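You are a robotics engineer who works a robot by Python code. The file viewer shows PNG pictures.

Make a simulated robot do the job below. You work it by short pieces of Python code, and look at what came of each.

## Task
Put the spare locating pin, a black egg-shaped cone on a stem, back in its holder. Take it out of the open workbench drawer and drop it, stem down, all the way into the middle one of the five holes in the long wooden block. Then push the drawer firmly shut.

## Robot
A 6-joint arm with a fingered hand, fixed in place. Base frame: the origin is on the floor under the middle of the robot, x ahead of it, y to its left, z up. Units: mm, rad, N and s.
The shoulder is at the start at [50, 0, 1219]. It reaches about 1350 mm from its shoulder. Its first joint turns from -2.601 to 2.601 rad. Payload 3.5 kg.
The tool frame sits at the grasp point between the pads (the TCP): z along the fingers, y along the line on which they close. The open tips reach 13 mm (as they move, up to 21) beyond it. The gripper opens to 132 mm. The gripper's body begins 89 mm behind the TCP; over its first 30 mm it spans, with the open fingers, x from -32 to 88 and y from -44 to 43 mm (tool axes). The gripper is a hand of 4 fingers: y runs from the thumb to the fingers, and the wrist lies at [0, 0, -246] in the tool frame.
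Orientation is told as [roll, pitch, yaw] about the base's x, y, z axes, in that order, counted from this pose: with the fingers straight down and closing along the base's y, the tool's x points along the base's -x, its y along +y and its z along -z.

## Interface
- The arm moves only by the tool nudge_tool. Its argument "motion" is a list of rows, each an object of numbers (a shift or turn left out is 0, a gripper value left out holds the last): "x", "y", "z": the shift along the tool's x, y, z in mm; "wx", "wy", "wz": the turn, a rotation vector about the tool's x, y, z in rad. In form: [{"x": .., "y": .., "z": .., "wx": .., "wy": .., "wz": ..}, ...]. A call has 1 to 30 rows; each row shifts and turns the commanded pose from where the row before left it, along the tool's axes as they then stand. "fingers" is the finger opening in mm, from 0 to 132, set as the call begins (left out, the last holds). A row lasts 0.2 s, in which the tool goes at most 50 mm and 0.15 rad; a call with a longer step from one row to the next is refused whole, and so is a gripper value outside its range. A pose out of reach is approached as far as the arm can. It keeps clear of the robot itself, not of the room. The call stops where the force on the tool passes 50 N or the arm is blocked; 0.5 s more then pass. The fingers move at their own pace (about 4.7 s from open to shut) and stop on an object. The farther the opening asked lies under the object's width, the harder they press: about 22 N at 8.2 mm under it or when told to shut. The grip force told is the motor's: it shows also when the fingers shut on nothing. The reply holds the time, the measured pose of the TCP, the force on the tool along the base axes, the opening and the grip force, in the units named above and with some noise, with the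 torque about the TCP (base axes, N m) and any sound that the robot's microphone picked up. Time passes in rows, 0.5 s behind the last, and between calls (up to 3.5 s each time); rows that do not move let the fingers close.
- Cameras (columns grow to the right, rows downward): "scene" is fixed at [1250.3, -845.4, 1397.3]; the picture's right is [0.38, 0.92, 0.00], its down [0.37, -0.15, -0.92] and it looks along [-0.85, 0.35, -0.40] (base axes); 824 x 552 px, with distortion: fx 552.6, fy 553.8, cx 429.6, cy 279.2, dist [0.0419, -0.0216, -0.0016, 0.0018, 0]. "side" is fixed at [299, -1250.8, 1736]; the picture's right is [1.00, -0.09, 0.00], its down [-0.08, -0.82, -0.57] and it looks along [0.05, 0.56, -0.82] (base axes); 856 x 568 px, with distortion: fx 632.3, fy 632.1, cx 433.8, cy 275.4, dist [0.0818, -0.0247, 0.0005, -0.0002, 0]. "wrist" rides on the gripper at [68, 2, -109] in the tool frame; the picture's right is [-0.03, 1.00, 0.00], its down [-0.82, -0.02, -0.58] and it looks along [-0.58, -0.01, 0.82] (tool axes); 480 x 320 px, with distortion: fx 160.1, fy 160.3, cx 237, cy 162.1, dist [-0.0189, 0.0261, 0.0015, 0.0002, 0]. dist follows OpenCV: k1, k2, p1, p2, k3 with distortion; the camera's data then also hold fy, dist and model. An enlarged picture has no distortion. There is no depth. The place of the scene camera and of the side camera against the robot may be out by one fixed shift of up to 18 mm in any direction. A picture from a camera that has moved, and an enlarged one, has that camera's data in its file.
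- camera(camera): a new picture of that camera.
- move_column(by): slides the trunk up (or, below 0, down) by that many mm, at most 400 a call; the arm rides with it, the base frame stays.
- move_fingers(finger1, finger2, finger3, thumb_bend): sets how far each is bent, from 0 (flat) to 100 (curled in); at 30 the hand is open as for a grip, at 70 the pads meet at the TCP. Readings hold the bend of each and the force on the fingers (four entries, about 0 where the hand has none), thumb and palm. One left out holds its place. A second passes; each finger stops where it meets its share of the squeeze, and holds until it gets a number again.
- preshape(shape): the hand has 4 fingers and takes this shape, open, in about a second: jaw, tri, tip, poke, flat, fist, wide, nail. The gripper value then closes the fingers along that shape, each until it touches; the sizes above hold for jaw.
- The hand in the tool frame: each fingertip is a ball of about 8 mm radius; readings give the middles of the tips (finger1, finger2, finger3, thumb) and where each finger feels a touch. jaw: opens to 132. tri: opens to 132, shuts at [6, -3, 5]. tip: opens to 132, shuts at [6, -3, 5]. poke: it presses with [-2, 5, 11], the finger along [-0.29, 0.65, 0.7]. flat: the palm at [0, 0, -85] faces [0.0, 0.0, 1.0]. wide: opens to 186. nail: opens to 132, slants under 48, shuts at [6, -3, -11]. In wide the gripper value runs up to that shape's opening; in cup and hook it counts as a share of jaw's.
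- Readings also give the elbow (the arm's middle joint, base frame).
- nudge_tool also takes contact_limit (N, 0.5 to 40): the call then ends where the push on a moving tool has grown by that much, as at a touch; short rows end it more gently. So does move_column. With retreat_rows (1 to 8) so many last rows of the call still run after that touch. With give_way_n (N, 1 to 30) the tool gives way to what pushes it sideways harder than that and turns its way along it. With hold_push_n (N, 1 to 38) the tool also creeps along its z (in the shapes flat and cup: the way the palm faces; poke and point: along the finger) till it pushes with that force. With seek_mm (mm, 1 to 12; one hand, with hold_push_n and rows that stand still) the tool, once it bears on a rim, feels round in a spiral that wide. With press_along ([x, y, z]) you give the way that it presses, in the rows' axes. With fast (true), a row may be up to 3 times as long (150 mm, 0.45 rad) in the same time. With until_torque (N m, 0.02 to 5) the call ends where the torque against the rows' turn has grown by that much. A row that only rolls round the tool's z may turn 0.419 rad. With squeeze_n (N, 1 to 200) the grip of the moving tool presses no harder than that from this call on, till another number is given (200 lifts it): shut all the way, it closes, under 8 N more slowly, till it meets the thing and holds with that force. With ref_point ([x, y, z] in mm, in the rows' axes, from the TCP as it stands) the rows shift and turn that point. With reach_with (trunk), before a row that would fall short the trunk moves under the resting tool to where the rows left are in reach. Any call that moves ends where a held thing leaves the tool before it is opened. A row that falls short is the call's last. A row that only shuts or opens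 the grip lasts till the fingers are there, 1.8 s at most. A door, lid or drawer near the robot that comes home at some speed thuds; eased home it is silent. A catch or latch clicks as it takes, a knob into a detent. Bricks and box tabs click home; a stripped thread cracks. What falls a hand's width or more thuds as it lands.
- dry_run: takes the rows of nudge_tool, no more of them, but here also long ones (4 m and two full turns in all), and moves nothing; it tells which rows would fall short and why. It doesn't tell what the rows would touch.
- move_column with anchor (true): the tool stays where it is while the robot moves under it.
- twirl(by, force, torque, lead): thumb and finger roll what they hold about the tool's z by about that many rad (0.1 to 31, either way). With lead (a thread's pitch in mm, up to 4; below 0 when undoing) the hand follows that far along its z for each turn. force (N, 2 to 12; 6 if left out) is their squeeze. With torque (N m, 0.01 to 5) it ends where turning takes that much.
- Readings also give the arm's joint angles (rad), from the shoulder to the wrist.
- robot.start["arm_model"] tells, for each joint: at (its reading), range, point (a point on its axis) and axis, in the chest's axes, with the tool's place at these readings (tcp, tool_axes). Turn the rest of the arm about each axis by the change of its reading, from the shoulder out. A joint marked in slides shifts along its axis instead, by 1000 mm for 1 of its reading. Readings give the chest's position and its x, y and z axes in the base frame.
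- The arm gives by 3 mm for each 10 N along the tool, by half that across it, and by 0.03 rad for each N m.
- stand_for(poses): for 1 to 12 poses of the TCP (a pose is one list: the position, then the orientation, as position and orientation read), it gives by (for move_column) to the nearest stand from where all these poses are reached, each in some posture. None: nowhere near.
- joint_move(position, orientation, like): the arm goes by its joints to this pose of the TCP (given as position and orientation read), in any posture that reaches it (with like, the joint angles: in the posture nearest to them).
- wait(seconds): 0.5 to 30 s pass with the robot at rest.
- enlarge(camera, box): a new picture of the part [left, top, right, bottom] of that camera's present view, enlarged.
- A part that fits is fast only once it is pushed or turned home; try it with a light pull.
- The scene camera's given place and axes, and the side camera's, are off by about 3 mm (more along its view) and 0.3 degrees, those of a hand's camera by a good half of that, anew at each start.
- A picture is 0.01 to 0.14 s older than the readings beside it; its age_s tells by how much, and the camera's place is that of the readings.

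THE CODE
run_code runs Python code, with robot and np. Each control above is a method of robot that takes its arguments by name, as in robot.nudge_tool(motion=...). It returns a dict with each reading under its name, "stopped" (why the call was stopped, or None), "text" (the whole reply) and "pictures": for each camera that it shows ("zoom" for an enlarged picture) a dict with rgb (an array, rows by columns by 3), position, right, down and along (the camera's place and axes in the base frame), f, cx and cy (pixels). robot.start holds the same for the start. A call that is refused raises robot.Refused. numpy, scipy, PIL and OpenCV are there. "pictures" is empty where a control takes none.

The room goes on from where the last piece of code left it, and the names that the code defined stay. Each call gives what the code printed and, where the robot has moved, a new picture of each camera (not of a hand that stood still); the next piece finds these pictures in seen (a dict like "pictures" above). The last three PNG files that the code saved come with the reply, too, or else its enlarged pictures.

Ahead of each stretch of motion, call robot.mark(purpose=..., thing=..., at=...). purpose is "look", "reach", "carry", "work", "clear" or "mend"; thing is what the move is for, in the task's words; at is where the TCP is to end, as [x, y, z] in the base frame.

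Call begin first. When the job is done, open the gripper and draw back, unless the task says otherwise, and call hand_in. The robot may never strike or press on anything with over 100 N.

Request:
begin()

```text
The code runs in /workdir/runs/start0.
time: 0.0
position: [917.9, -291.0, 971.5]
orientation: [0.0, 0.0, 0.0]
contact_force: [-0.2, -0.3, 0.1]
moment: [-0.01, 0.03, -0.02]
gripper_width: 131.9
finger_force: 0.0
shape: jaw
bend: [30.0, 30.0, 30.0, 30.0]
finger forces: [0.0, 0.1, 0.1, 0.0, 0.0, 0.0]
fingertips: [[18.5, 74.2, 5.4], [-17.9, 73.6, 5.3], [-17.9, -74.6, 5.3], [17.3, -73.5, 5.7]]
joint angles: [0.323, 0.0, 0.194, 0.243, 0.0, -1.571, -1.894]
elbow: [824.6, -260.7, 1217.9]
trunk travel left (down, up): [-884.0, 86.0]
chest position: [1.1, 0.2, 1218.0]
chest axes: [[1.0, 0.0, 0.0], [0.0, 1.0, 0.0], [0.0, 0.0, 1.0]]
at 0 s; pictures: scene, wrist, side
```

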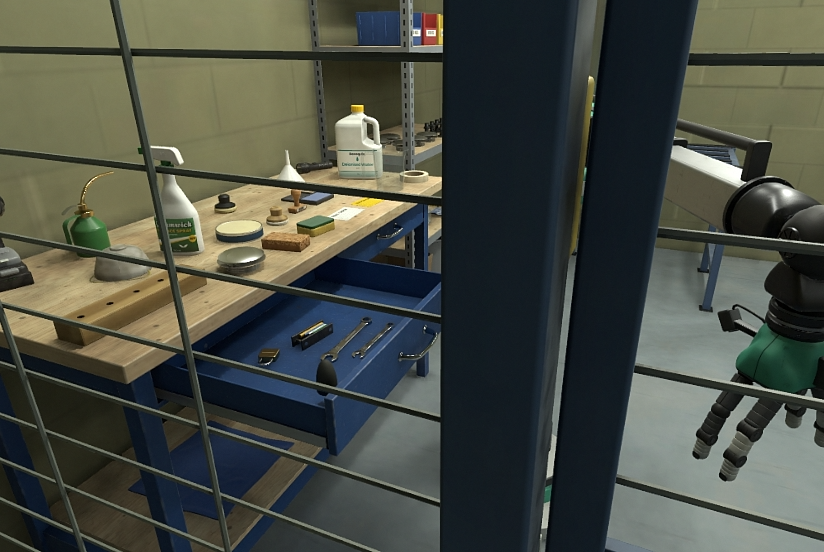

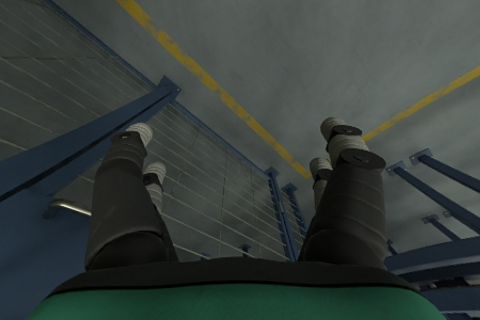

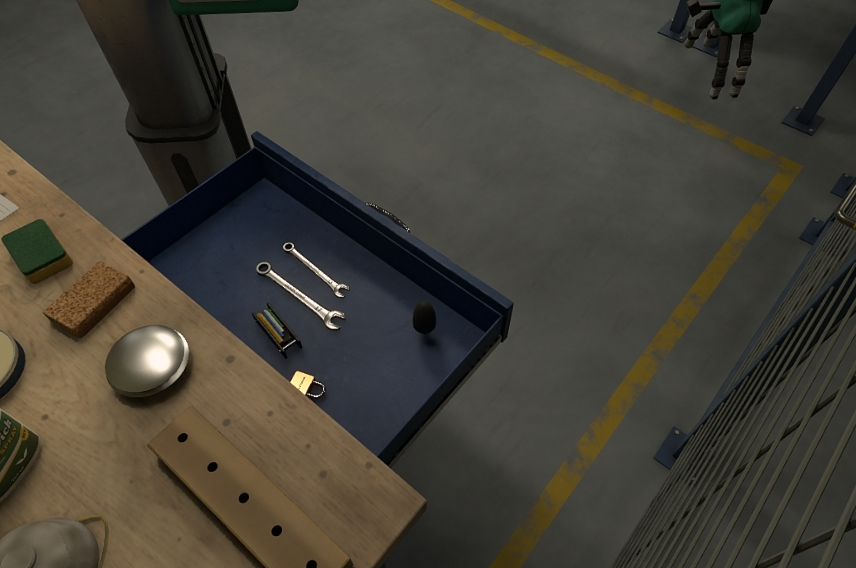

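```python
import numpy as np, cv2
from PIL import Image
print(robot.start.keys())
print(robot.start['arm_model'])
for k,v in robot.start['pictures'].items():
    print(k,{a:b for a,b in v.items() if a!='rgb'})
Z={}
def zoom(name,cam,box):
    r=robot.enlarge(camera=cam,box=box)
    p=r['pictures']['zoom']; Z[name]=p
    Image.fromarray(p['rgb']).save(name+'.png')
    print(name,p['rgb'].shape,{a:b for a,b in p.items() if a!='rgb'})
    return p
zoom('side_pin','side',[375,285,475,360])
zoom('scene_pin','scene',[280,345,380,415])
zoom('side_block','side',[130,390,400,568])
```

```text
dict_keys(['stopped', 'text', 'time', 'position', 'orientation', 'contact_force', 'moment', 'gripper_width', 'finger_force', 'shape', 'bend', 'finger forces', 'fingertips', 'joint angles', 'elbow', 'trunk travel left (down, up)', 'chest position', 'chest axes', 'pictures', 'arm_model'])
{'at': [0.32323, 0.00017, 0.19286, 0.24243, -0.00017, -1.5708, -1.89403], 'range': [[-2.56563, 2.56563], [0.0, 0.0], [0.0, 0.31416], [0.0, 0.31416], [-2.86234, 2.86234], [-2.00713, 2.00713], [-3.00197, 3.00197]], 'point': [[50.0, 0.0, -110.0], [50.0, 0.0, 0.0], [574.3, -175.6, 0.0], [823.1, -258.9, 0.0], [823.1, -258.9, 0.0], [917.9, -290.7, 0.0], [917.9, -290.7, -65.0]], 'axis': [[0.0, 0.0, -1.0], [0.0, 0.0, 0.0], [0.9482, -0.3176, 0.0], [0.9482, -0.3176, 0.0], [0.9482, -0.3176, 0.0], [-0.3176, -0.9482, 0.0001], [0.0, -0.0001, -1.0]], 'slides': [False, False, True, True, False, False, False], 'tcp': [917.9, -290.7, -246.3], 'tool_axes': [[-1.0, 0.0, 0.0], [0.0, 1.0, -0.0001], [0.0, -0.0001, -1.0]]}
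scene {'position': array([1250.3, -845.4, 1397.3]), 'right': array([0.3809, 0.9246, 0.    ]), 'down': array([ 0.3712, -0.1529, -0.9159]), 'along': array([-0.8469,  0.3489, -0.4014]), 'f': 552.6, 'cx': 429.6, 'cy': 279.2, 'fy': 553.8, 'dist': array([ 0.0419, -0.0216, -0.0016,  0.0018,  0.    ]), 'model': 'radial', 'age_s': 0.108}
wrist {'position': array([ 849.8, -287.9, 1082.9]), 'right': array([ 0.0264,  0.9997, -0.    ]), 'down': array([ 0.8164, -0.0216,  0.5771]), 'along': array([ 0.5769, -0.0153, -0.8166]), 'f': 160.1, 'cx': 237.0, 'cy': 162.1, 'fy': 160.3, 'dist': array([-0.0189,  0.0261,  0.0015,  0.0002,  0.    ]), 'model': 'radial', 'age_s': 0.036}
side {'position': array([  299. , -1250.8,  1736. ]), 'right': array([ 0.9958, -0.092 ,  0.    ]), 'down': array([-0.0758, -0.82  , -0.5674]), 'along': array([ 0.0522,  0.565 , -0.8234]), 'f': 632.3, 'cx': 433.8, 'cy': 275.4, 'fy': 632.1, 'dist': array([ 0.0818, -0.0247,  0.0005, -0.0002,  0.    ]), 'model': 'radial', 'age_s': 0.118}
side_pin (569, 856, 3) {'position': array([  299. , -1250.8,  1736. ]), 'right': array([ 0.9958, -0.092 ,  0.    ]), 'down': array([-0.0758, -0.82  , -0.5674]), 'along': array([ 0.0522,  0.565 , -0.8234]), 'f': 4800.6, 'cx': 494.5, 'cy': -73.2, 'age_s': 0.118}
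scene_pin (549, 824, 3) {'position': array([1250.3, -845.4, 1397.3]), 'right': array([0.3809, 0.9246, 0.    ]), 'down': array([ 0.3712, -0.1529, -0.9159]), 'along': array([-0.8469,  0.3489, -0.4014]), 'f': 4350.2, 'cx': 1195.0, 'cy': -516.4, 'age_s': 0.108}
side_block (569, 856, 3) {'position': array([  299. , -1250.8,  1736. ]), 'right': array([ 0.9958, -0.092 ,  0.    ]), 'down': array([-0.0758, -0.82  , -0.5674]), 'along': array([ 0.0522,  0.565 , -0.8234]), 'f': 2044.7, 'cx': 963.3, 'cy': -362.9, 'age_s': 0.118}
at 0 s; pictures: side_pin.png, scene_pin.png, side_block.png
```

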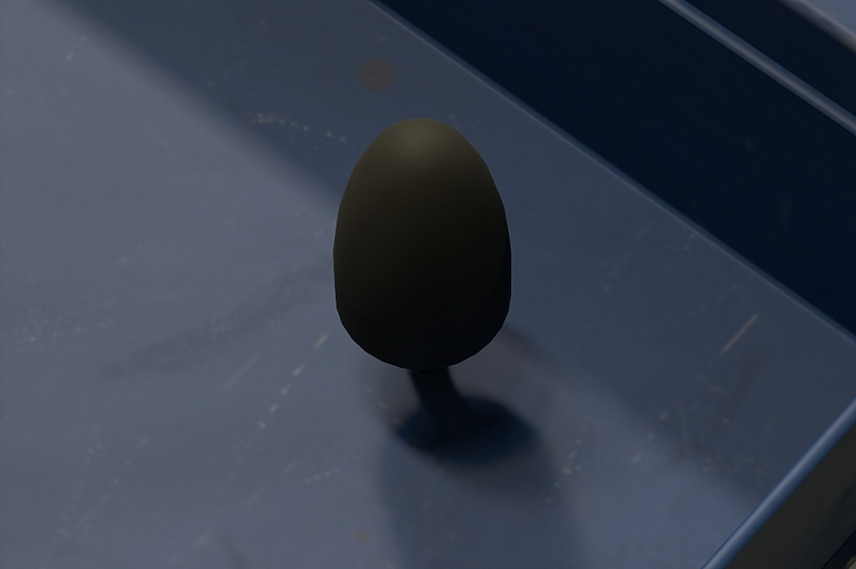

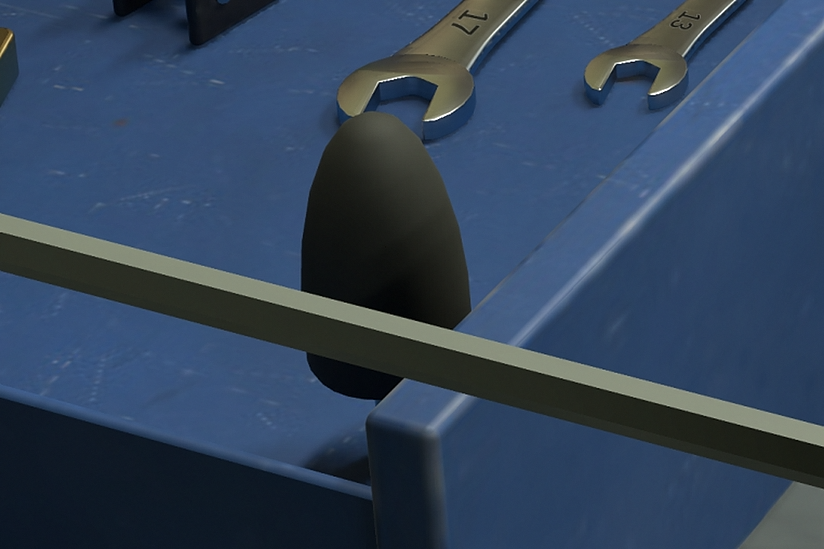

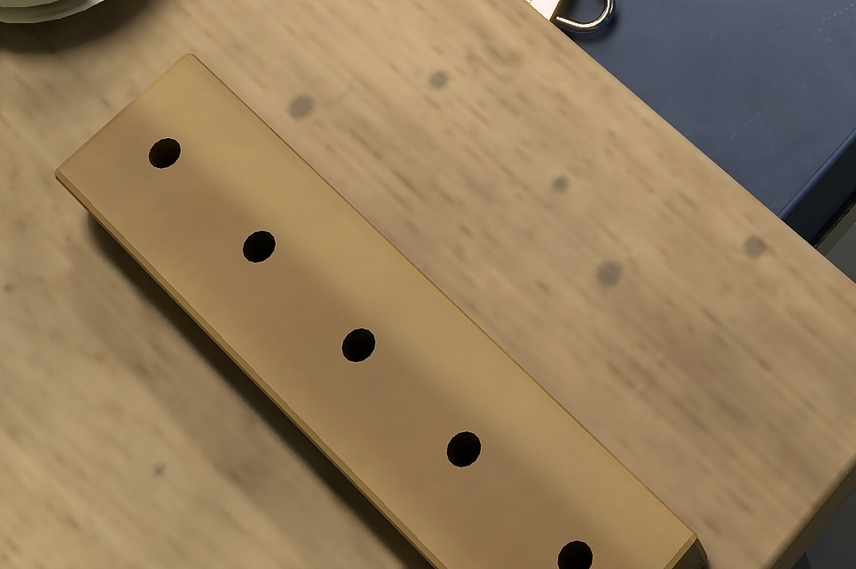

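```python
zoom('scene_block','scene',[40,245,220,365])
zoom('scene_drawer','scene',[130,240,460,470])
zoom('side_drawer','side',[200,110,560,380])
```

```text
scene_block (549, 824, 3) {'position': array([1250.3, -845.4, 1397.3]), 'right': array([0.3809, 0.9246, 0.    ]), 'down': array([ 0.3712, -0.1529, -0.9159]), 'along': array([-0.8469,  0.3489, -0.4014]), 'f': 2546.3, 'cx': 1780.3, 'cy': 155.9, 'age_s': 0.108}
scene_drawer (549, 824, 3) {'position': array([1250.3, -845.4, 1397.3]), 'right': array([0.3809, 0.9246, 0.    ]), 'down': array([ 0.3712, -0.1529, -0.9159]), 'along': array([-0.8469,  0.3489, -0.4014]), 'f': 1326.9, 'cx': 732.4, 'cy': 93.6, 'age_s': 0.108}
side_drawer (569, 856, 3) {'position': array([  299. , -1250.8,  1736. ]), 'right': array([ 0.9958, -0.092 ,  0.    ]), 'down': array([-0.0758, -0.82  , -0.5674]), 'along': array([ 0.0522,  0.565 , -0.8234]), 'f': 1337.1, 'cx': 539.5, 'cy': 347.8, 'age_s': 0.118}
at 0 s; pictures: scene_block.png, scene_drawer.png, side_drawer.png
```

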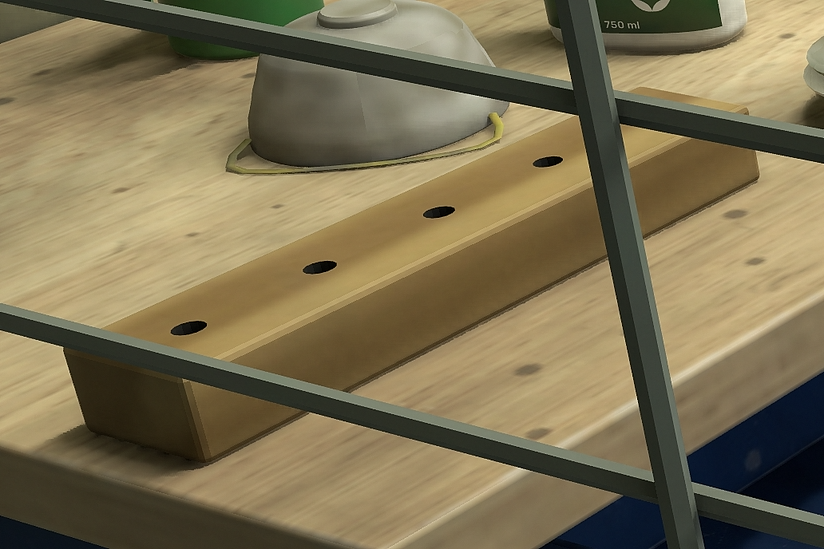

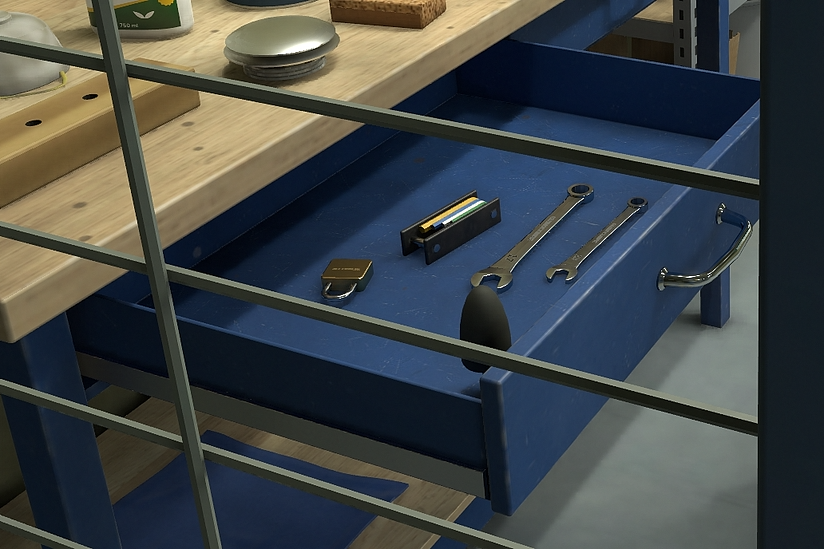

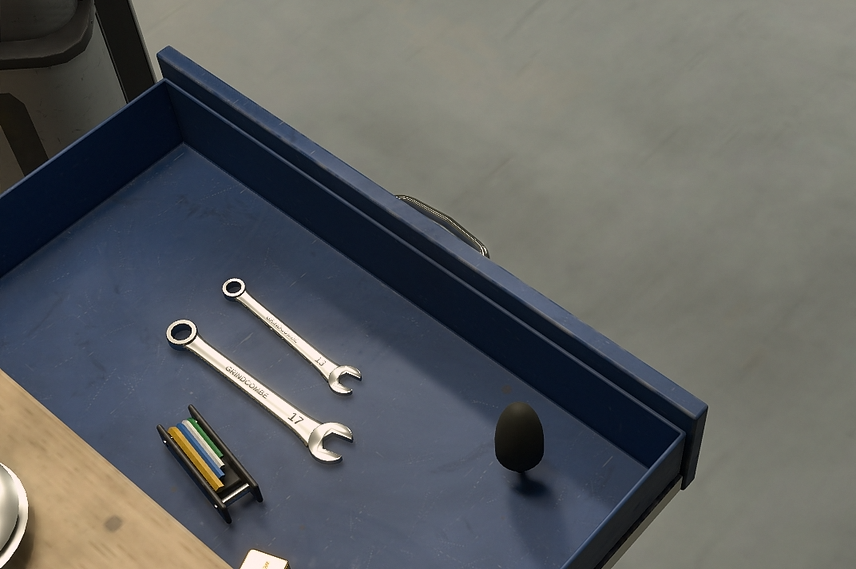

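```python
zoom('scene_hand','scene',[660,370,824,490])
zoom('side_hand','side',[650,0,810,110])
zoom('scene_all','scene',[0,80,460,400])
```

```text
scene_hand (549, 824, 3) {'position': array([1250.3, -845.4, 1397.3]), 'right': array([0.3809, 0.9246, 0.    ]), 'down': array([ 0.3712, -0.1529, -0.9159]), 'along': array([-0.8469,  0.3489, -0.4014]), 'f': 2555.2, 'cx': -1008.9, 'cy': -413.8, 'age_s': 0.108}
side_hand (569, 856, 3) {'position': array([  299. , -1250.8,  1736. ]), 'right': array([ 0.9958, -0.092 ,  0.    ]), 'down': array([-0.0758, -0.82  , -0.5674]), 'along': array([ 0.0522,  0.565 , -0.8234]), 'f': 3303.6, 'cx': -1080.8, 'cy': 1409.7, 'age_s': 0.118}
scene_all (549, 824, 3) {'position': array([1250.3, -845.4, 1397.3]), 'right': array([0.3809, 0.9246, 0.    ]), 'down': array([ 0.3712, -0.1529, -0.9159]), 'along': array([-0.8469,  0.3489, -0.4014]), 'f': 955.3, 'cx': 734.8, 'cy': 341.2, 'age_s': 0.108}
at 0 s; pictures: scene_hand.png, side_hand.png, scene_all.png
```

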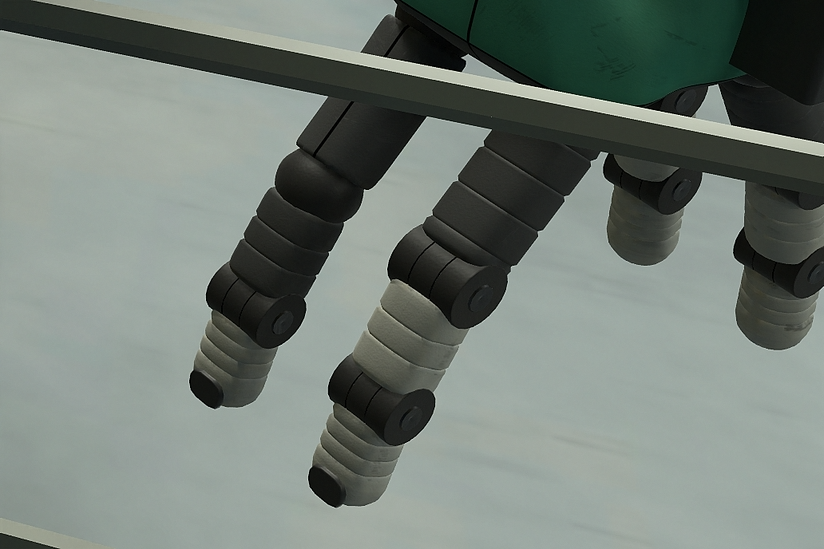

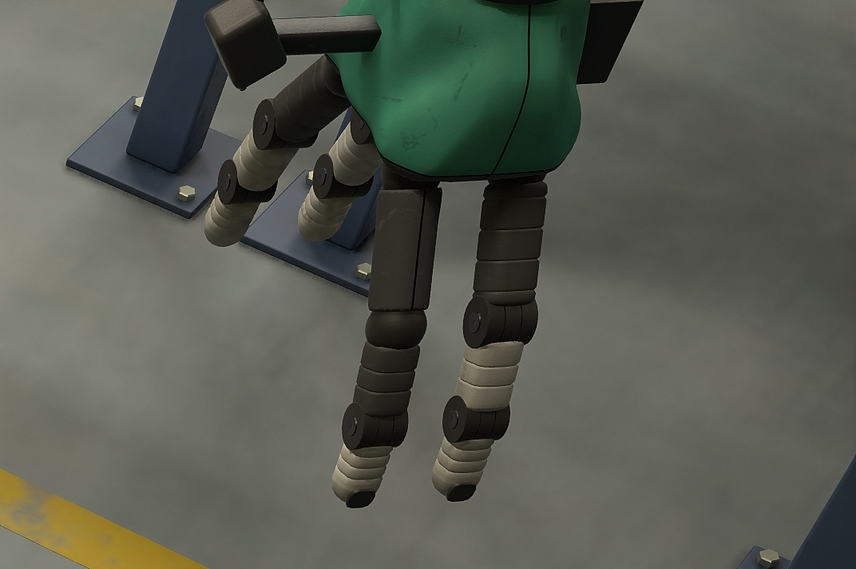

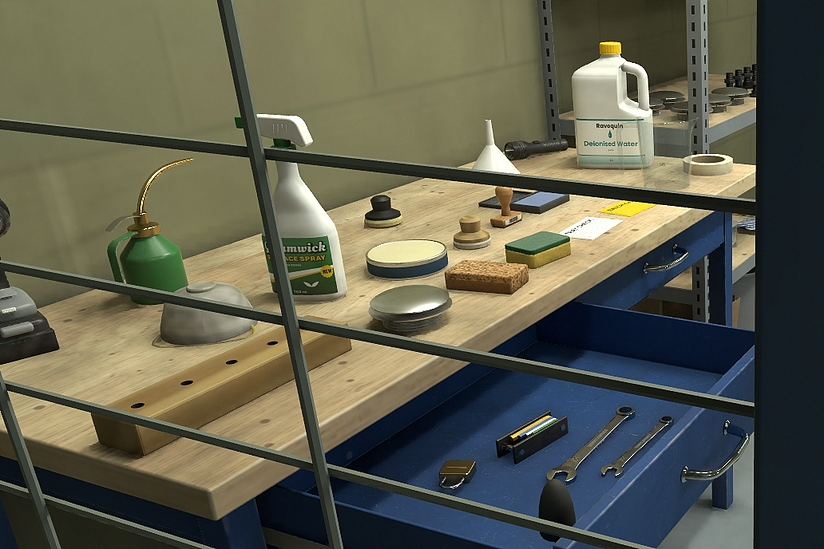

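```python
from scipy.spatial.transform import Rotation as Rot
from scipy.optimize import least_squares
np.set_printoptions(precision=2,suppress=True,linewidth=160)
def axes(p):
    M=np.array([p['right'],p['down'],p['along']],float)
    U,_,Vt=np.linalg.svd(M); return U@Vt
def ray(p,uv):
    u,v=uv
    if 'dist' in p and p.get('dist') is not None:
        K=np.array([[p['f'],0,p['cx']],[0,p.get('fy',p['f']),p['cy']],[0,0,1]])
        x,y=cv2.undistortPoints(np.array([[[u,v]]],float),K,np.array(p['dist'],float))[0,0]
    else:
        x=(u-p['cx'])/p['f']; y=(v-p['cy'])/p['f']
    d=axes(p).T@np.array([x,y,1]); return np.array(p['position'],float),d/np.linalg.norm(d)
def proj(p,X):
    X=np.atleast_2d(X).astype(float)
    c=(X-p['position'])@axes(p).T
    if 'dist' in p and p.get('dist') is not None:
        K=np.array([[p['f'],0,p['cx']],[0,p.get('fy',p['f']),p['cy']],[0,0,1]])
        return cv2.projectPoints(c,np.zeros(3),np.zeros(3),K,np.array(p['dist'],float))[0][:,0]
    return np.c_[c[:,0]/c[:,2]*p['f']+p['cx'],c[:,1]/c[:,2]*p['f']+p['cy']]
def tri(*obs):
    A=np.zeros((3,3));b=np.zeros(3);rs=[]
    for p,uv in obs:
        o,d=ray(p,uv);M=np.eye(3)-np.outer(d,d);A+=M;b+=M@o;rs.append((o,M))
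    X=np.linalg.solve(A,b)
    return X,[round(float(np.linalg.norm(M@(X-o))),2) for o,M in rs]
def onz(p,uv,z):
    o,d=ray(p,uv);return o+d*(z-o[2])/d[2]
R0=np.diag([-1.,1,-1])
def Rof(rpy): return Rot.from_euler('xyz',rpy).as_matrix()@R0
def rpyof(R): return Rot.from_matrix(R@R0.T).as_euler('xyz')
st=robot.start
P=np.array(st['position']);R=Rof(st['orientation'])
tips=np.array([[18,74,5.4],[-18,74,5.4],[-18,-74,5.4],[18,-74,5.4]])@R.T+P
print(tips)
print(proj(Z['scene_hand'],tips));print(proj(Z['side_hand'],tips))
sc=[(642,232),(771,314),(353,472),(231,375)];sd=[(224,226),(319,221),(454,480),(354,486)]
for a,b,t in zip(sc,sd,tips):
    X,e=tri((Z['scene_hand'],a),(Z['side_hand'],b));print(X,e,X-t)
print('holes')
def blob(p,uv,r=30,th=45):
    g=p['rgb'].astype(float).mean(2);u,v=uv
    m=(g<th).astype(np.uint8);n,l=cv2.connectedComponents(m);k=l[v,u]
    ys,xs=np.nonzero(l==k);return (xs.mean(),ys.mean()),len(xs),(xs.min(),xs.max(),ys.min(),ys.max())
hs=[(259,246),(358,345),(464,449),(575,558)];hc=[(547,162),(439,212),(319,267),(189,328)]
for a,b in zip(hs,hc):
    ba=blob(Z['side_block'],a,th=60);bb=blob(Z['scene_block'],b,th=65)
    print(ba,bb,tri((Z['side_block'],ba[0]),(Z['scene_block'],bb[0])))
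print('pin top',tri((Z['side_pin'],(421,135)),(Z['scene_pin'],(373,114))))
print('drawer front corner',tri((Z['side_drawer'],(707,405)),(Z['scene_pin'],(437,432))))
print('wrench ring',tri((Z['side_drawer'],(181,332)),(Z['scene_drawer'],(580,190))),tri((Z['side_drawer'],(233,287)),(Z['scene_drawer'],(637,202))))
S0=st['pictures']
print('table corner',tri((S0['side'],(426,503)),(Z['scene_all'],(212,488))))
```

```text
[[ 899.9 -217.   966.1]
 [ 935.9 -217.   966.1]
 [ 935.9 -365.   966.1]
 [ 899.9 -365.   966.1]]
[[650.74 212.16]
 [780.77 292.98]
 [356.92 448.37]
 [236.62 353.58]]
[[249.8  203.05]
 [342.45 197.66]
 [482.9  454.2 ]
 [383.83 460.39]]
[ 895.85 -211.59  953.89] [1.19, 1.19] [ -4.05   5.41 -12.21]
[ 932.7  -212.47  954.32] [1.2, 1.2] [ -3.2    4.53 -11.78]
[ 932.56 -359.93  952.72] [1.52, 1.52] [ -3.34   5.07 -13.38]
[ 895.62 -360.18  952.95] [1.43, 1.43] [ -4.28   4.82 -13.15]
holes
((np.float64(258.60536398467434), np.float64(246.25670498084293)), 783, (np.int64(243), np.int64(275), np.int64(231), np.int64(262))) ((np.float64(547.5278969957081), np.float64(161.26609442060087)), 233, (np.int64(533), np.int64(562), np.int64(156), np.int64(166))) (array([  42.35, -962.02,  924.24]), [0.51, 0.51])
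((np.float64(358.21478873239437), np.float64(344.76173708920186)), 852, (np.int64(342), np.int64(374), np.int64(328), np.int64(361))) ((np.float64(438.5038167938931), np.float64(211.8053435114504)), 262, (np.int64(423), np.int64(454), np.int64(206), np.int64(217))) (array([   84.98, -1004.8 ,   924.47]), [0.55, 0.55])
((np.float64(463.39462365591396), np.float64(448.9247311827957)), 930, (np.int64(447), np.int64(480), np.int64(432), np.int64(466))) ((np.float64(319.2330097087379), np.float64(266.9935275080906)), 309, (np.int64(303), np.int64(336), np.int64(261), np.int64(273))) (array([  127.56, -1047.55,   924.73]), [0.63, 0.63])
((np.float64(575.063882063882), np.float64(555.9447174447174)), 814, (np.int64(558), np.int64(592), np.int64(541), np.int64(568))) ((np.float64(188.42655367231637), np.float64(327.67514124293785)), 354, (np.int64(171), np.int64(206), np.int64(321), np.int64(334))) (array([  170.41, -1089.66,   925.27]), [0.27, 0.27])
pin top (array([ 334.86, -684.68,  831.93]), [0.18, 0.18])
drawer front corner (array([ 482.1 , -703.4 ,  842.09]), [0.66, 0.66])
wrench ring (array([  38.34, -520.4 ,  740.63]), [0.04, 0.04]) (array([  83.31, -471.95,  738.94]), [0.29, 0.29])
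table corner (array([  308.71, -1019.52,   884.36]), [3.84, 3.84])
at 0 s; pictures: none, as the robot has not moved
```

```python
def bright(p,g=0.5): return (255*(p['rgb']/255.)**g).astype(np.uint8)
Image.fromarray(bright(Z['side_pin'])).save('a.png');Image.fromarray(bright(Z['scene_pin'])).save('b.png')
Image.fromarray(cv2.resize(bright(S0['wrist'],0.6),None,fx=2,fy=2,interpolation=cv2.INTER_CUBIC)).save('c.png')
OFF=np.array([3.7,-5,12.6])
for uv in [(672,448),(812,230),(842,185),(803,120)]:
    print('post',onz(S0['side'],uv,-12)+OFF)
for m in ([{'z':20}],[{'z':50}],[{'z':170}],[{'z':-60}],[{'x':579,'y':-399}],[{'x':579,'y':-399,'z':170}]):
    print(m,robot.dry_run(motion=m)['text'])
```

```text
post [1021.05 -699.38    0.6 ]
post [1727.37   13.24    0.6 ]
post [1916.75  203.13    0.6 ]
post [1920.99  547.02    0.6 ]
[{'z': 20}] would fall short: row 1 (row 1: the arm can't take that pose from this posture; short by 20.0 mm and 0.0 rad; no clear posture reaches the last pose from here; with reach_with the robot looks for a place from which the rows are in reach)
fingertips at the last pose, as now bent (base frame): [[900.0, -217.0, 948.0], [936.0, -217.0, 948.0], [936.0, -365.0, 948.0], [900.0, -365.0, 948.0]]
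[{'z': 50}] would fall short: row 1 (row 1: the arm can't take that pose from this posture; short by 49.0 mm and 0.0 rad; the last pose is in reach with the trunk moved by -50.0 mm; with reach_with the robot looks for a place from which the rows are in reach)
fingertips at the last pose, as now bent (base frame): [[900.0, -217.0, 918.0], [936.0, -217.0, 918.0], [936.0, -365.0, 918.0], [900.0, -365.0, 918.0]]
[{'z': 170}] would fall short: row 1 (row 1: the arm can't take that pose from this posture; short by 169.0 mm and 0.0 rad; no clear posture reaches the last pose from here; with reach_with the robot looks for a place from which the rows are in reach)
fingertips at the last pose, as now bent (base frame): [[900.0, -217.0, 798.0], [936.0, -217.0, 798.0], [936.0, -365.0, 798.0], [900.0, -365.0, 798.0]]
[{'z': -60}] would fall short: row 1 (row 1: the arm can't take that pose from this posture; short by 61.0 mm and 0.0 rad; no clear posture reaches the last pose from here; with reach_with the robot looks for a place from which the rows are in reach)
fingertips at the last pose, as now bent (base frame): [[900.0, -217.0, 1028.0], [936.0, -217.0, 1028.0], [936.0, -365.0, 1028.0], [900.0, -365.0, 1028.0]]
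[{'x': 579, 'y': -399}] would fall short: row 1 (row 1: the arm can't take that pose from this posture; short by 59.0 mm and 0.0 rad; another posture of the arm reaches the last pose; with reach_with the robot looks for a place from which the rows are in reach)
fingertips at the last pose, as now bent (base frame): [[321.0, -616.0, 968.0], [357.0, -616.0, 968.0], [357.0, -764.0, 968.0], [321.0, -764.0, 968.0]]
[{'x': 579, 'y': -399, 'z': 170}] would fall short: row 1 (row 1: the arm can't take that pose from this posture; short by 718.0 mm and 0.0 rad; no clear posture reaches the last pose from here; with reach_with the robot looks for a place from which the rows are in reach)
fingertips at the last pose, as now bent (base frame): [[321.0, -616.0, 798.0], [357.0, -616.0, 798.0], [357.0, -764.0, 798.0], [321.0, -764.0, 798.0]]
at 0 s; pictures: scene, wrist, side, a.png, b.png, c.png
```

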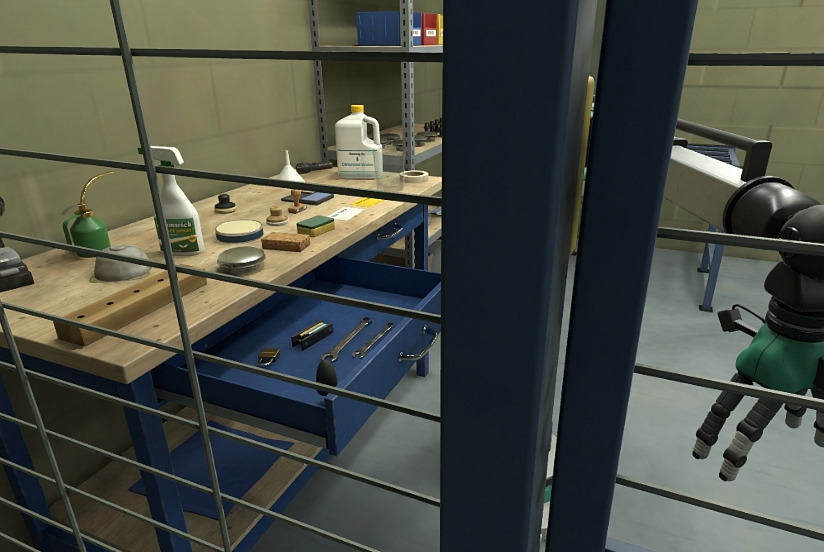

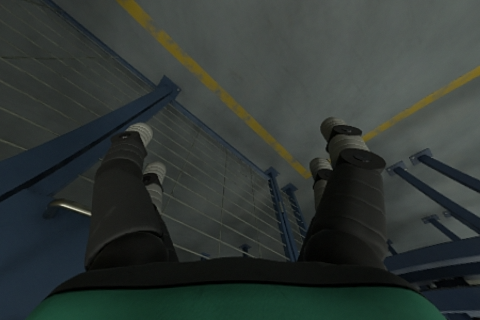

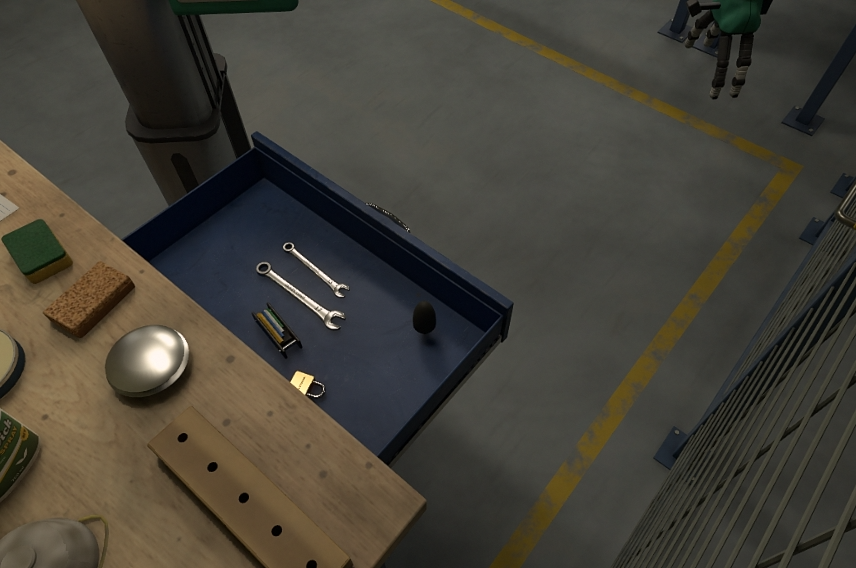

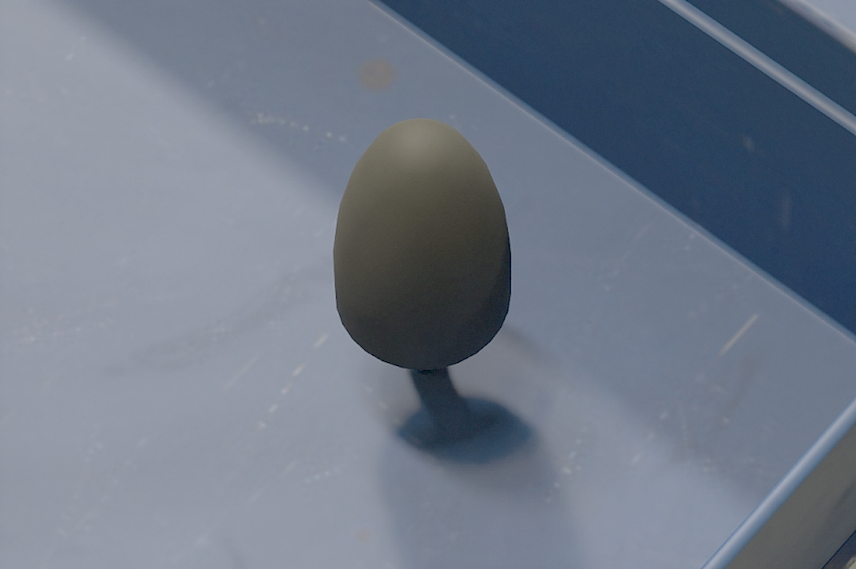

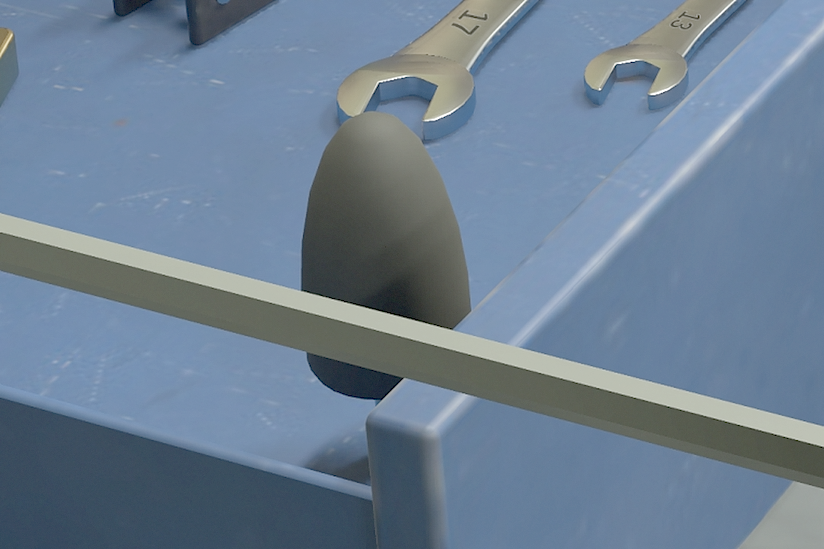

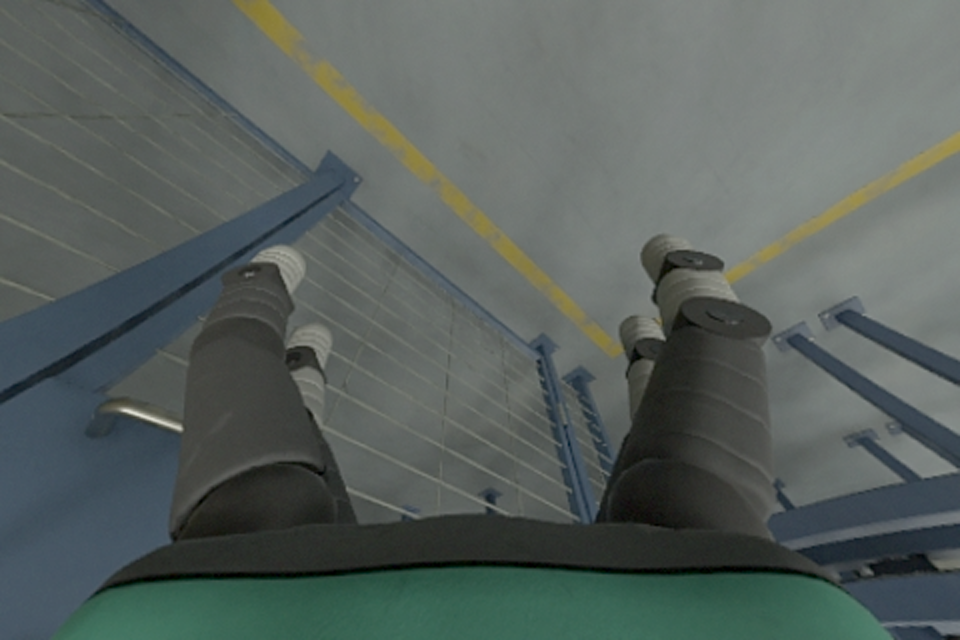

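```python
sil_side=np.array([(421,118.5),(400,122),(380,136),(362,160),(345,192),(336,222),(333,255),(335,290),(338,315),(350,339),(373,357),(400,367),(425,369.5),(455,365),(480,352),(500,328),(510,295),(511,255),(505,214),(492,180),(472,145),(455,128),(440,121)],float)
sil_scene=np.array([(372,111),(350,117),(335,133),(322,158),(310,192),(303,230),(301,270),(307,358),(316,378),(335,392),(365,399),(395,116),(415,135),(435,165),(452,203),(464,250),(470,300)],float)
# profile r(h): h from top down
hs_=np.array([0,2,6,14,24,36,48,58,66,72.])
def sd(p,pts,c,rs,hs):
    hh=np.linspace(0,hs[-1],60);from scipy.interpolate import PchipInterpolator as PI
    rr=np.sqrt(np.maximum(PI(hs,rs**2)(hh),0));th=np.linspace(0,2*np.pi,72,endpoint=False)
    X=np.stack([c[0]+np.outer(rr,np.cos(th)),c[1]+np.outer(rr,np.sin(th)),c[2]-hh[:,None]+0*th],-1).reshape(-1,3)
    from scipy.spatial import ConvexHull
    E=ConvexHull(proj(p,X)).equations
    return (pts@E[:,:2].T+E[:,2]).max(1)
r0=np.array([0,6,10,14.5,18,20.5,21,20.5,17,10.])
def f(x):
    rs=np.r_[0,x[3:]]
    return np.r_[sd(Z['side_pin'],sil_side,x[:3],rs,hs_),sd(Z['scene_pin'],sil_scene,x[:3],rs,hs_),0.2*(rs-r0)]
s=least_squares(f,np.r_[335,-684.7,832,r0[1:]],diff_step=1e-4)
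print(s.x,np.abs(s.fun).max())
egg=s.x.copy()
# stem foot: lowest edge at (428,375)
for z in (730,733,736,739): print(z,onz(Z['side_pin'],(428,375),z))
ua=np.array([1,1,0])/2**.5;ub=np.array([1,-1,0])/2**.5
def ab(X): return np.array([X@ua,X@ub,X[2]])
print('pin',ab(egg[:3]))
D=Z['side_drawer']
for n,uv,z in [('fp outer R',(707,405),842),('fp inner R',(696,418),842),('fp outer L',(168,45),842),('fp inner L',(157,54),842),('floor corner L',(184,143),735),('floor R',(647,468),735)]:
    X=onz(D,uv,z);print(n,X,ab(X))
X,e=tri((D,(684,432)),(Z['scene_drawer'],(482,399)));print('wall top',X,ab(X),e)
zoom('scene_handle','scene',[370,300,460,380]);zoom('side_handle','side',[350,185,440,245])
```

```text
[ 334.45 -685.4   830.16    7.28   10.04   13.87   16.91   19.37   20.48   20.5    20.68   10.25] 2.4202680687553766
730 [ 334.96 -688.68  730.  ]
733 [ 334.86 -690.35  733.  ]
736 [ 334.75 -692.03  736.  ]
739 [ 334.64 -693.71  739.  ]
pin [-248.16  721.14  830.16]
fp outer R [ 482.18 -704.11  842.  ] [-156.93  838.83  842.  ]
fp inner R [ 471.64 -715.2   842.  ] [-172.22  839.22  842.  ]
fp outer L [  32.32 -252.22  842.  ] [-155.49  201.2   842.  ]
fp inner L [  22.64 -263.77  842.  ] [-170.5   202.52  842.  ]
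floor corner L [  25.91 -279.    735.  ] [-178.96  215.6   735.  ]
floor R [ 442.6  -696.89  735.  ] [-179.81  805.74  735.  ]
wall top [ 464.32 -714.07  819.88] [-176.6   833.25  819.88] [0.05, 0.05]
scene_handle (549, 824, 3) {'position': array([1250.3, -845.4, 1397.3]), 'right': array([0.38, 0.92, 0.  ]), 'down': array([ 0.37, -0.15, -0.92]), 'along': array([-0.85,  0.35, -0.4 ]), 'f': 3806.4, 'cx': 512.7, 'cy': -143.1, 'age_s': 0.108}
side_handle (569, 856, 3) {'position': array([  299. , -1250.8,  1736. ]), 'right': array([ 1.  , -0.09,  0.  ]), 'down': array([-0.08, -0.82, -0.57]), 'along': array([ 0.05,  0.56, -0.82]), 'f': 5995.9, 'cx': 795.3, 'cy': 856.2, 'age_s': 0.118}
at 0 s; pictures: scene_handle.png, side_handle.png
```

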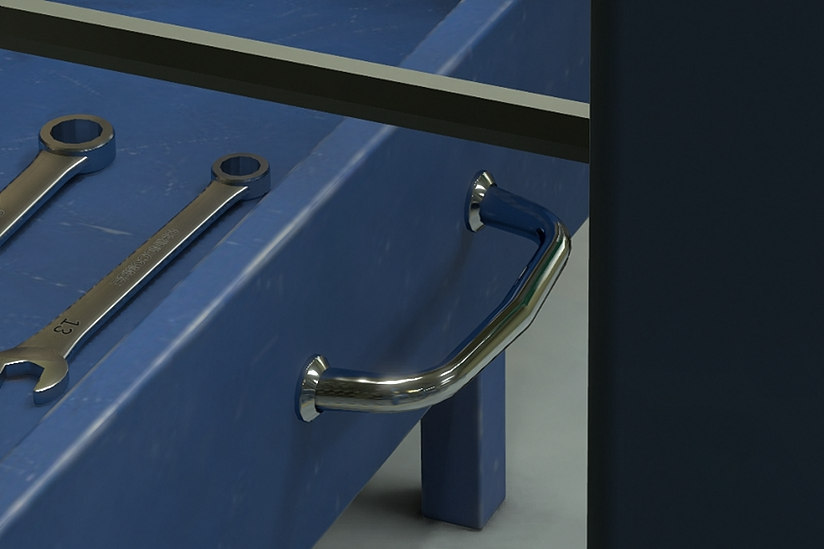

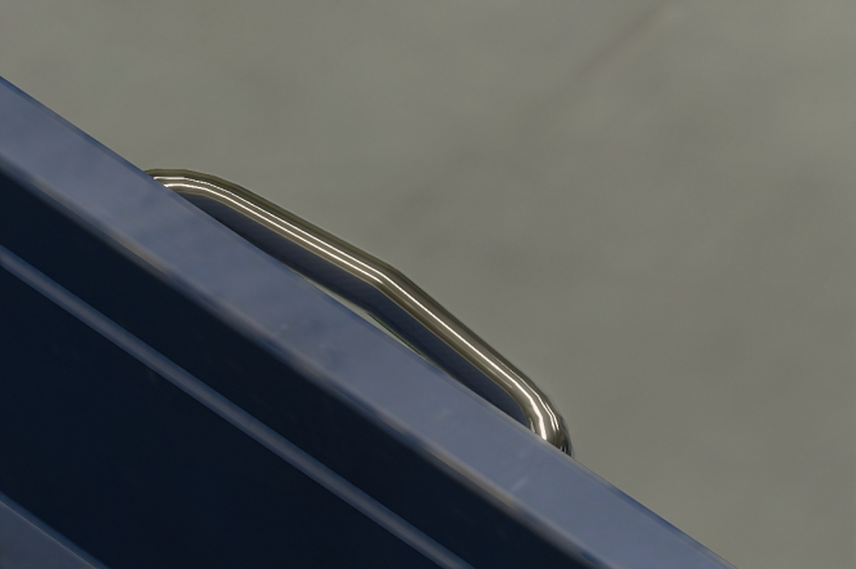

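```python
last=robot.start
def pose(): return np.array(last['position'],float),Rof(last['orientation'])
def rows_from(poses,P0,R0_):
    rows=[];Pp,Rp=P0,R0_
    for P_,R_ in poses:
        d=Rp.T@(P_-Pp);w=Rot.from_matrix(Rp.T@R_).as_rotvec()
        rows.append(dict(x=float(d[0]),y=float(d[1]),z=float(d[2]),wx=float(w[0]),wy=float(w[1]),wz=float(w[2])))
        Pp,Rp=P_,R_
    return rows
def ease(n,ramp=0.3):
    t=(np.arange(n)+.5)/n
    v=np.minimum(1,np.minimum(t,1-t)/ramp);v=np.sin(v*np.pi/2)
    return np.cumsum(v)/v.sum()
def line(P0,Ra,P1,Rb,n):
    w=Rot.from_matrix(Ra.T@Rb).as_rotvec()
    return [(P0+(P1-P0)*s,Ra@Rot.from_rotvec(w*s).as_matrix()) for s in ease(n)]
def mx(rows): return max(np.linalg.norm([r['x'],r['y'],r['z']]) for r in rows),max(np.linalg.norm([r['wx'],r['wy'],r['wz']]) for r in rows)
P0,Ra=pose()
Rg=Rof([0,0,-np.pi/2])
T=np.array([338.2,-690.4,P0[2]])
rows=rows_from(line(P0,Ra,T,Rg,20),P0,Ra);print(mx(rows))
d=robot.dry_run(motion=rows);print(d['text'])
if 'would fall short' not in d['text']:
    robot.mark(purpose='reach',thing='spare locating pin',at=[338.2,-690.4,800])
    last=robot.nudge_tool(motion=rows,fingers=62);print(last['text'])
```

```text
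(np.float64(44.94960047386028), np.float64(0.10029796823783921))
would fall short: row 14 (row 14: the arm can't take that pose from this posture; short by 12.0 mm and 0.017 rad; another posture of the arm reaches the last pose; with reach_with the robot looks for a place from which the rows are in reach)
fingertips at the last pose, as now bent (base frame): [[412.0, -672.0, 968.0], [412.0, -708.0, 968.0], [264.0, -708.0, 968.0], [264.0, -672.0, 968.0]]
at 0 s; pictures: scene, wrist, side
```

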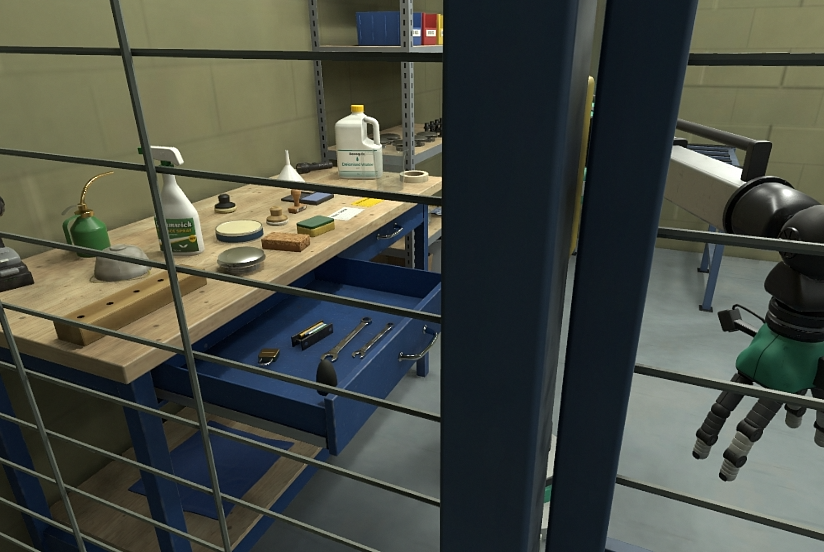

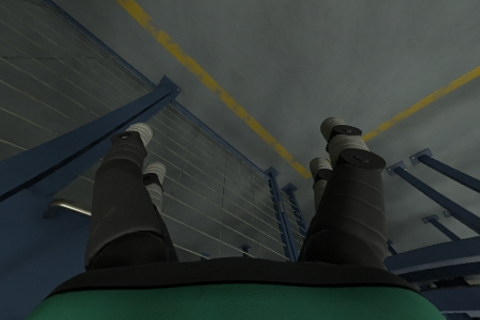

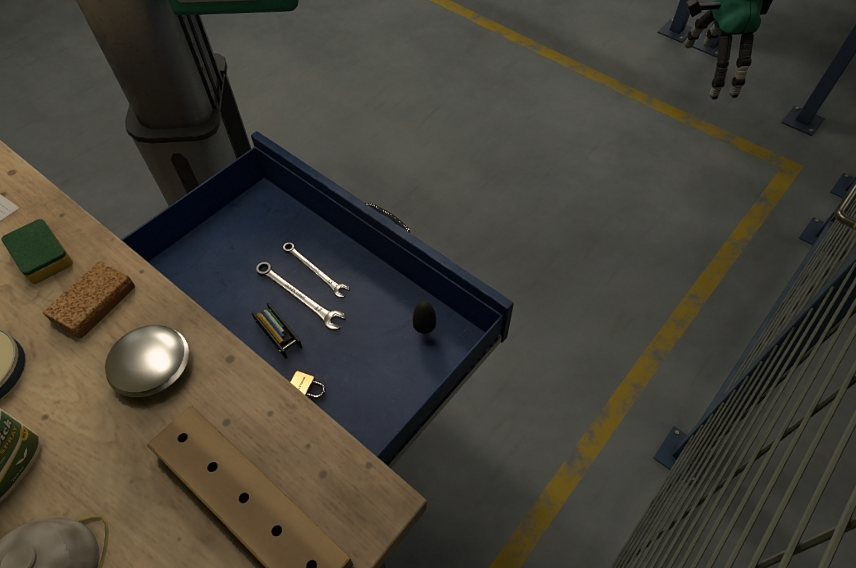

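```python
SH=np.array([50,0,0.])
def dr(poses,P0=None,Ra=None):
    if P0 is None: P0,Ra=pose()
    return robot.dry_run(motion=rows_from(poses,P0,Ra))['text'].split('\n')[0]
u=(P0-SH)*[1,1,0];r=np.linalg.norm(u);u/=r
for rr in (500,600,700,750,800,1000,1050,1100):
    print(rr,dr([(P0+u*(rr-r),Ra)])[:200])
for yaw in (-2.4,-1.57,-0.8,0.5,1.0):
    print('yaw',yaw,dr([(P0,Rof([0,0,yaw]))])[:200])
for yaw in (-2.36,-1.57,-1.2,-0.785,0):
    print('T yaw',yaw,dr(line(P0,Ra,T,Rof([0,0,yaw]),20))[:200])
print(robot.stand_for(poses=[[338,-690,800,0,0,-1.57]])['text'])
print(robot.stand_for(poses=[[89,-1010,1000,0,0,-1.57]])['text'])
```

```text
500 every row is in reach
600 every row is in reach
700 every row is in reach
750 every row is in reach
800 every row is in reach
1000 every row is in reach
1050 every row is in reach
1100 every row is in reach
yaw -2.4 every row is in reach
yaw -1.57 every row is in reach
yaw -0.8 every row is in reach
yaw 0.5 every row is in reach
yaw 1.0 every row is in reach
T yaw -2.36 would fall short: row 14 (row 14: the arm can't take that pose from this posture; short by 12.0 mm and 0.035 rad; another posture of the arm reaches the last pose; with reach_with the robot looks for 
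T yaw -1.57 would fall short: row 14 (row 14: the arm can't take that pose from this posture; short by 12.0 mm and 0.017 rad; another posture of the arm reaches the last pose; with reach_with the robot looks for 
T yaw -1.2 would fall short: row 14 (row 14: the arm can't take that pose from this posture; short by 12.0 mm and 0.017 rad; another posture of the arm reaches the last pose; with reach_with the robot looks for 
T yaw -0.785 would fall short: row 14 (row 14: the arm can't take that pose from this posture; short by 12.0 mm and 0.017 rad; another posture of the arm reaches the last pose; with reach_with the robot looks for 
T yaw 0 would fall short: row 14 (row 14: the arm can't take that pose from this posture; short by 12.0 mm and 0.0 rad; another posture of the arm reaches the last pose; with reach_with the robot looks for a 
by: None
by: None
at 0 s; pictures: scene, wrist, side
```

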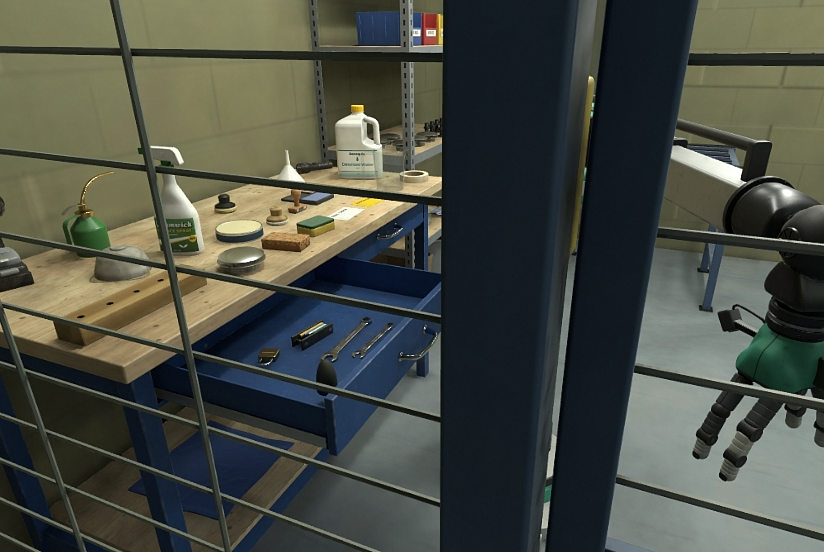

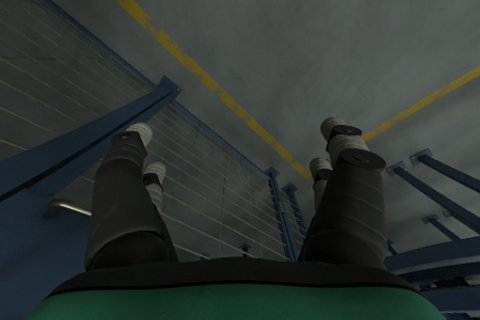

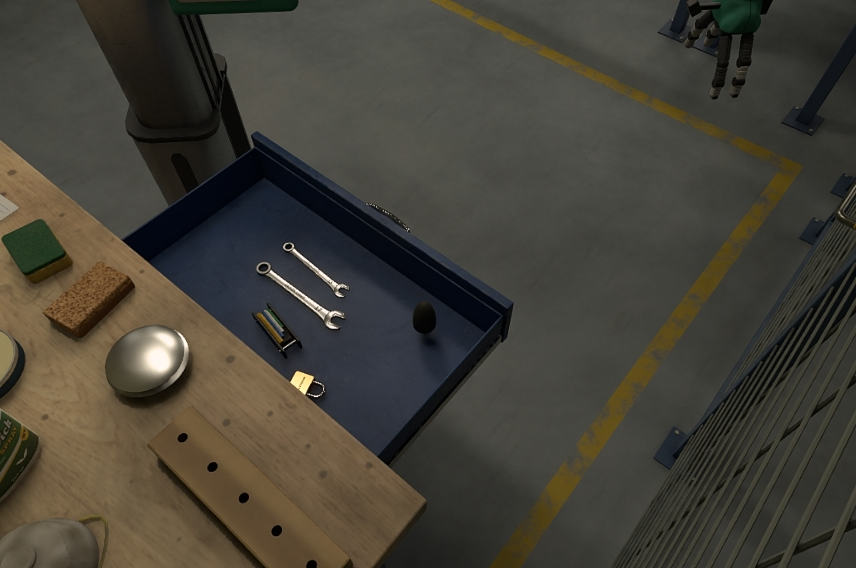

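```python
def polar(P): 
    d=P-SH;return np.hypot(d[0],d[1]),np.arctan2(d[1],d[0])
def arc(P0,Ra,P1,Rb,n,ramp=0.3):
    (r0,a0),(r1,a1)=polar(P0),polar(P1);w=Rot.from_matrix(Ra.T@Rb).as_rotvec();o=[]
    for s in ease(n,ramp):
        r=r0+(r1-r0)*s;a=a0+(a1-a0)*s
        o.append((np.array([50+r*np.cos(a),r*np.sin(a),P0[2]+(P1[2]-P0[2])*s]),Ra@Rot.from_rotvec(w*s).as_matrix()))
    return o
for n in (20,24,30):
    print('line',n,dr(line(P0,Ra,T,Rg,n))[:160])
    print('arc',n,dr(arc(P0,Ra,T,Rg,n))[:160])
L=line(P0,Ra,T,Rg,20)
for i in (12,13,14): print(L[i][0],polar(L[i][0]))
for a in (0.6,0.8,0.9,1.0,1.2,1.55):
    print(a,dr(arc(P0,Ra,np.array([50+915*np.cos(a),-915*np.sin(a),P0[2]]),Rg,30))[:160])
```

```text
line 20 would fall short: row 14 (row 14: the arm can't take that pose from this posture; short by 12.0 mm and 0.017 rad; another posture of the arm reaches the last po
arc 20 would fall short: row 14 (row 14: the arm can't take that pose from this posture; short by 12.0 mm and 0.017 rad; another posture of the arm reaches the last po
line 24 would fall short: row 16, 20 (row 16: the arm can't take that pose from this posture; short by 36.0 mm and 0.087 rad; another posture of the arm reaches the las
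arc 24 would fall short: row 16, 20 (row 16: the arm can't take that pose from this posture; short by 36.0 mm and 0.087 rad; another posture of the arm reaches the las
line 30 would fall short: row 16 (row 16: the arm can't take that pose from this posture; short by 19.0 mm and 0.052 rad; another posture of the arm reaches the last po
arc 30 would fall short: row 16 (row 16: the arm can't take that pose from this posture; short by 20.0 mm and 0.052 rad; another posture of the arm reaches the last po
[ 517.01 -567.21  971.5 ] (np.float64(734.7231146427794), np.float64(-0.8819834578479441))
[ 479.99 -592.71  971.5 ] (np.float64(732.2544018883652), np.float64(-0.9431825206284108))
[ 443.29 -617.99  971.5 ] (np.float64(732.5265665745628), np.float64(-1.0040395344199555))
0.6 every row is in reach
0.8 every row is in reach
0.9 would fall short: row 16 (row 16: the arm can't take that pose from this posture; short by 11.0 mm and 0.035 rad; another posture of the arm reaches the last po
1.0 would fall short: row 16 (row 16: the arm can't take that pose from this posture; short by 9.0 mm and 0.017 rad; another posture of the arm reaches the last pos
1.2 would fall short: row 16, 28 (row 16: the arm can't take that pose from this posture; short by 22.0 mm and 0.052 rad; another posture of the arm reaches the las
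1.55 would fall short: row 14 (row 14: the arm can't take that pose from this posture; short by 13.0 mm and 0.017 rad; another posture of the arm reaches the last po
at 0 s; pictures: scene, wrist, side
```

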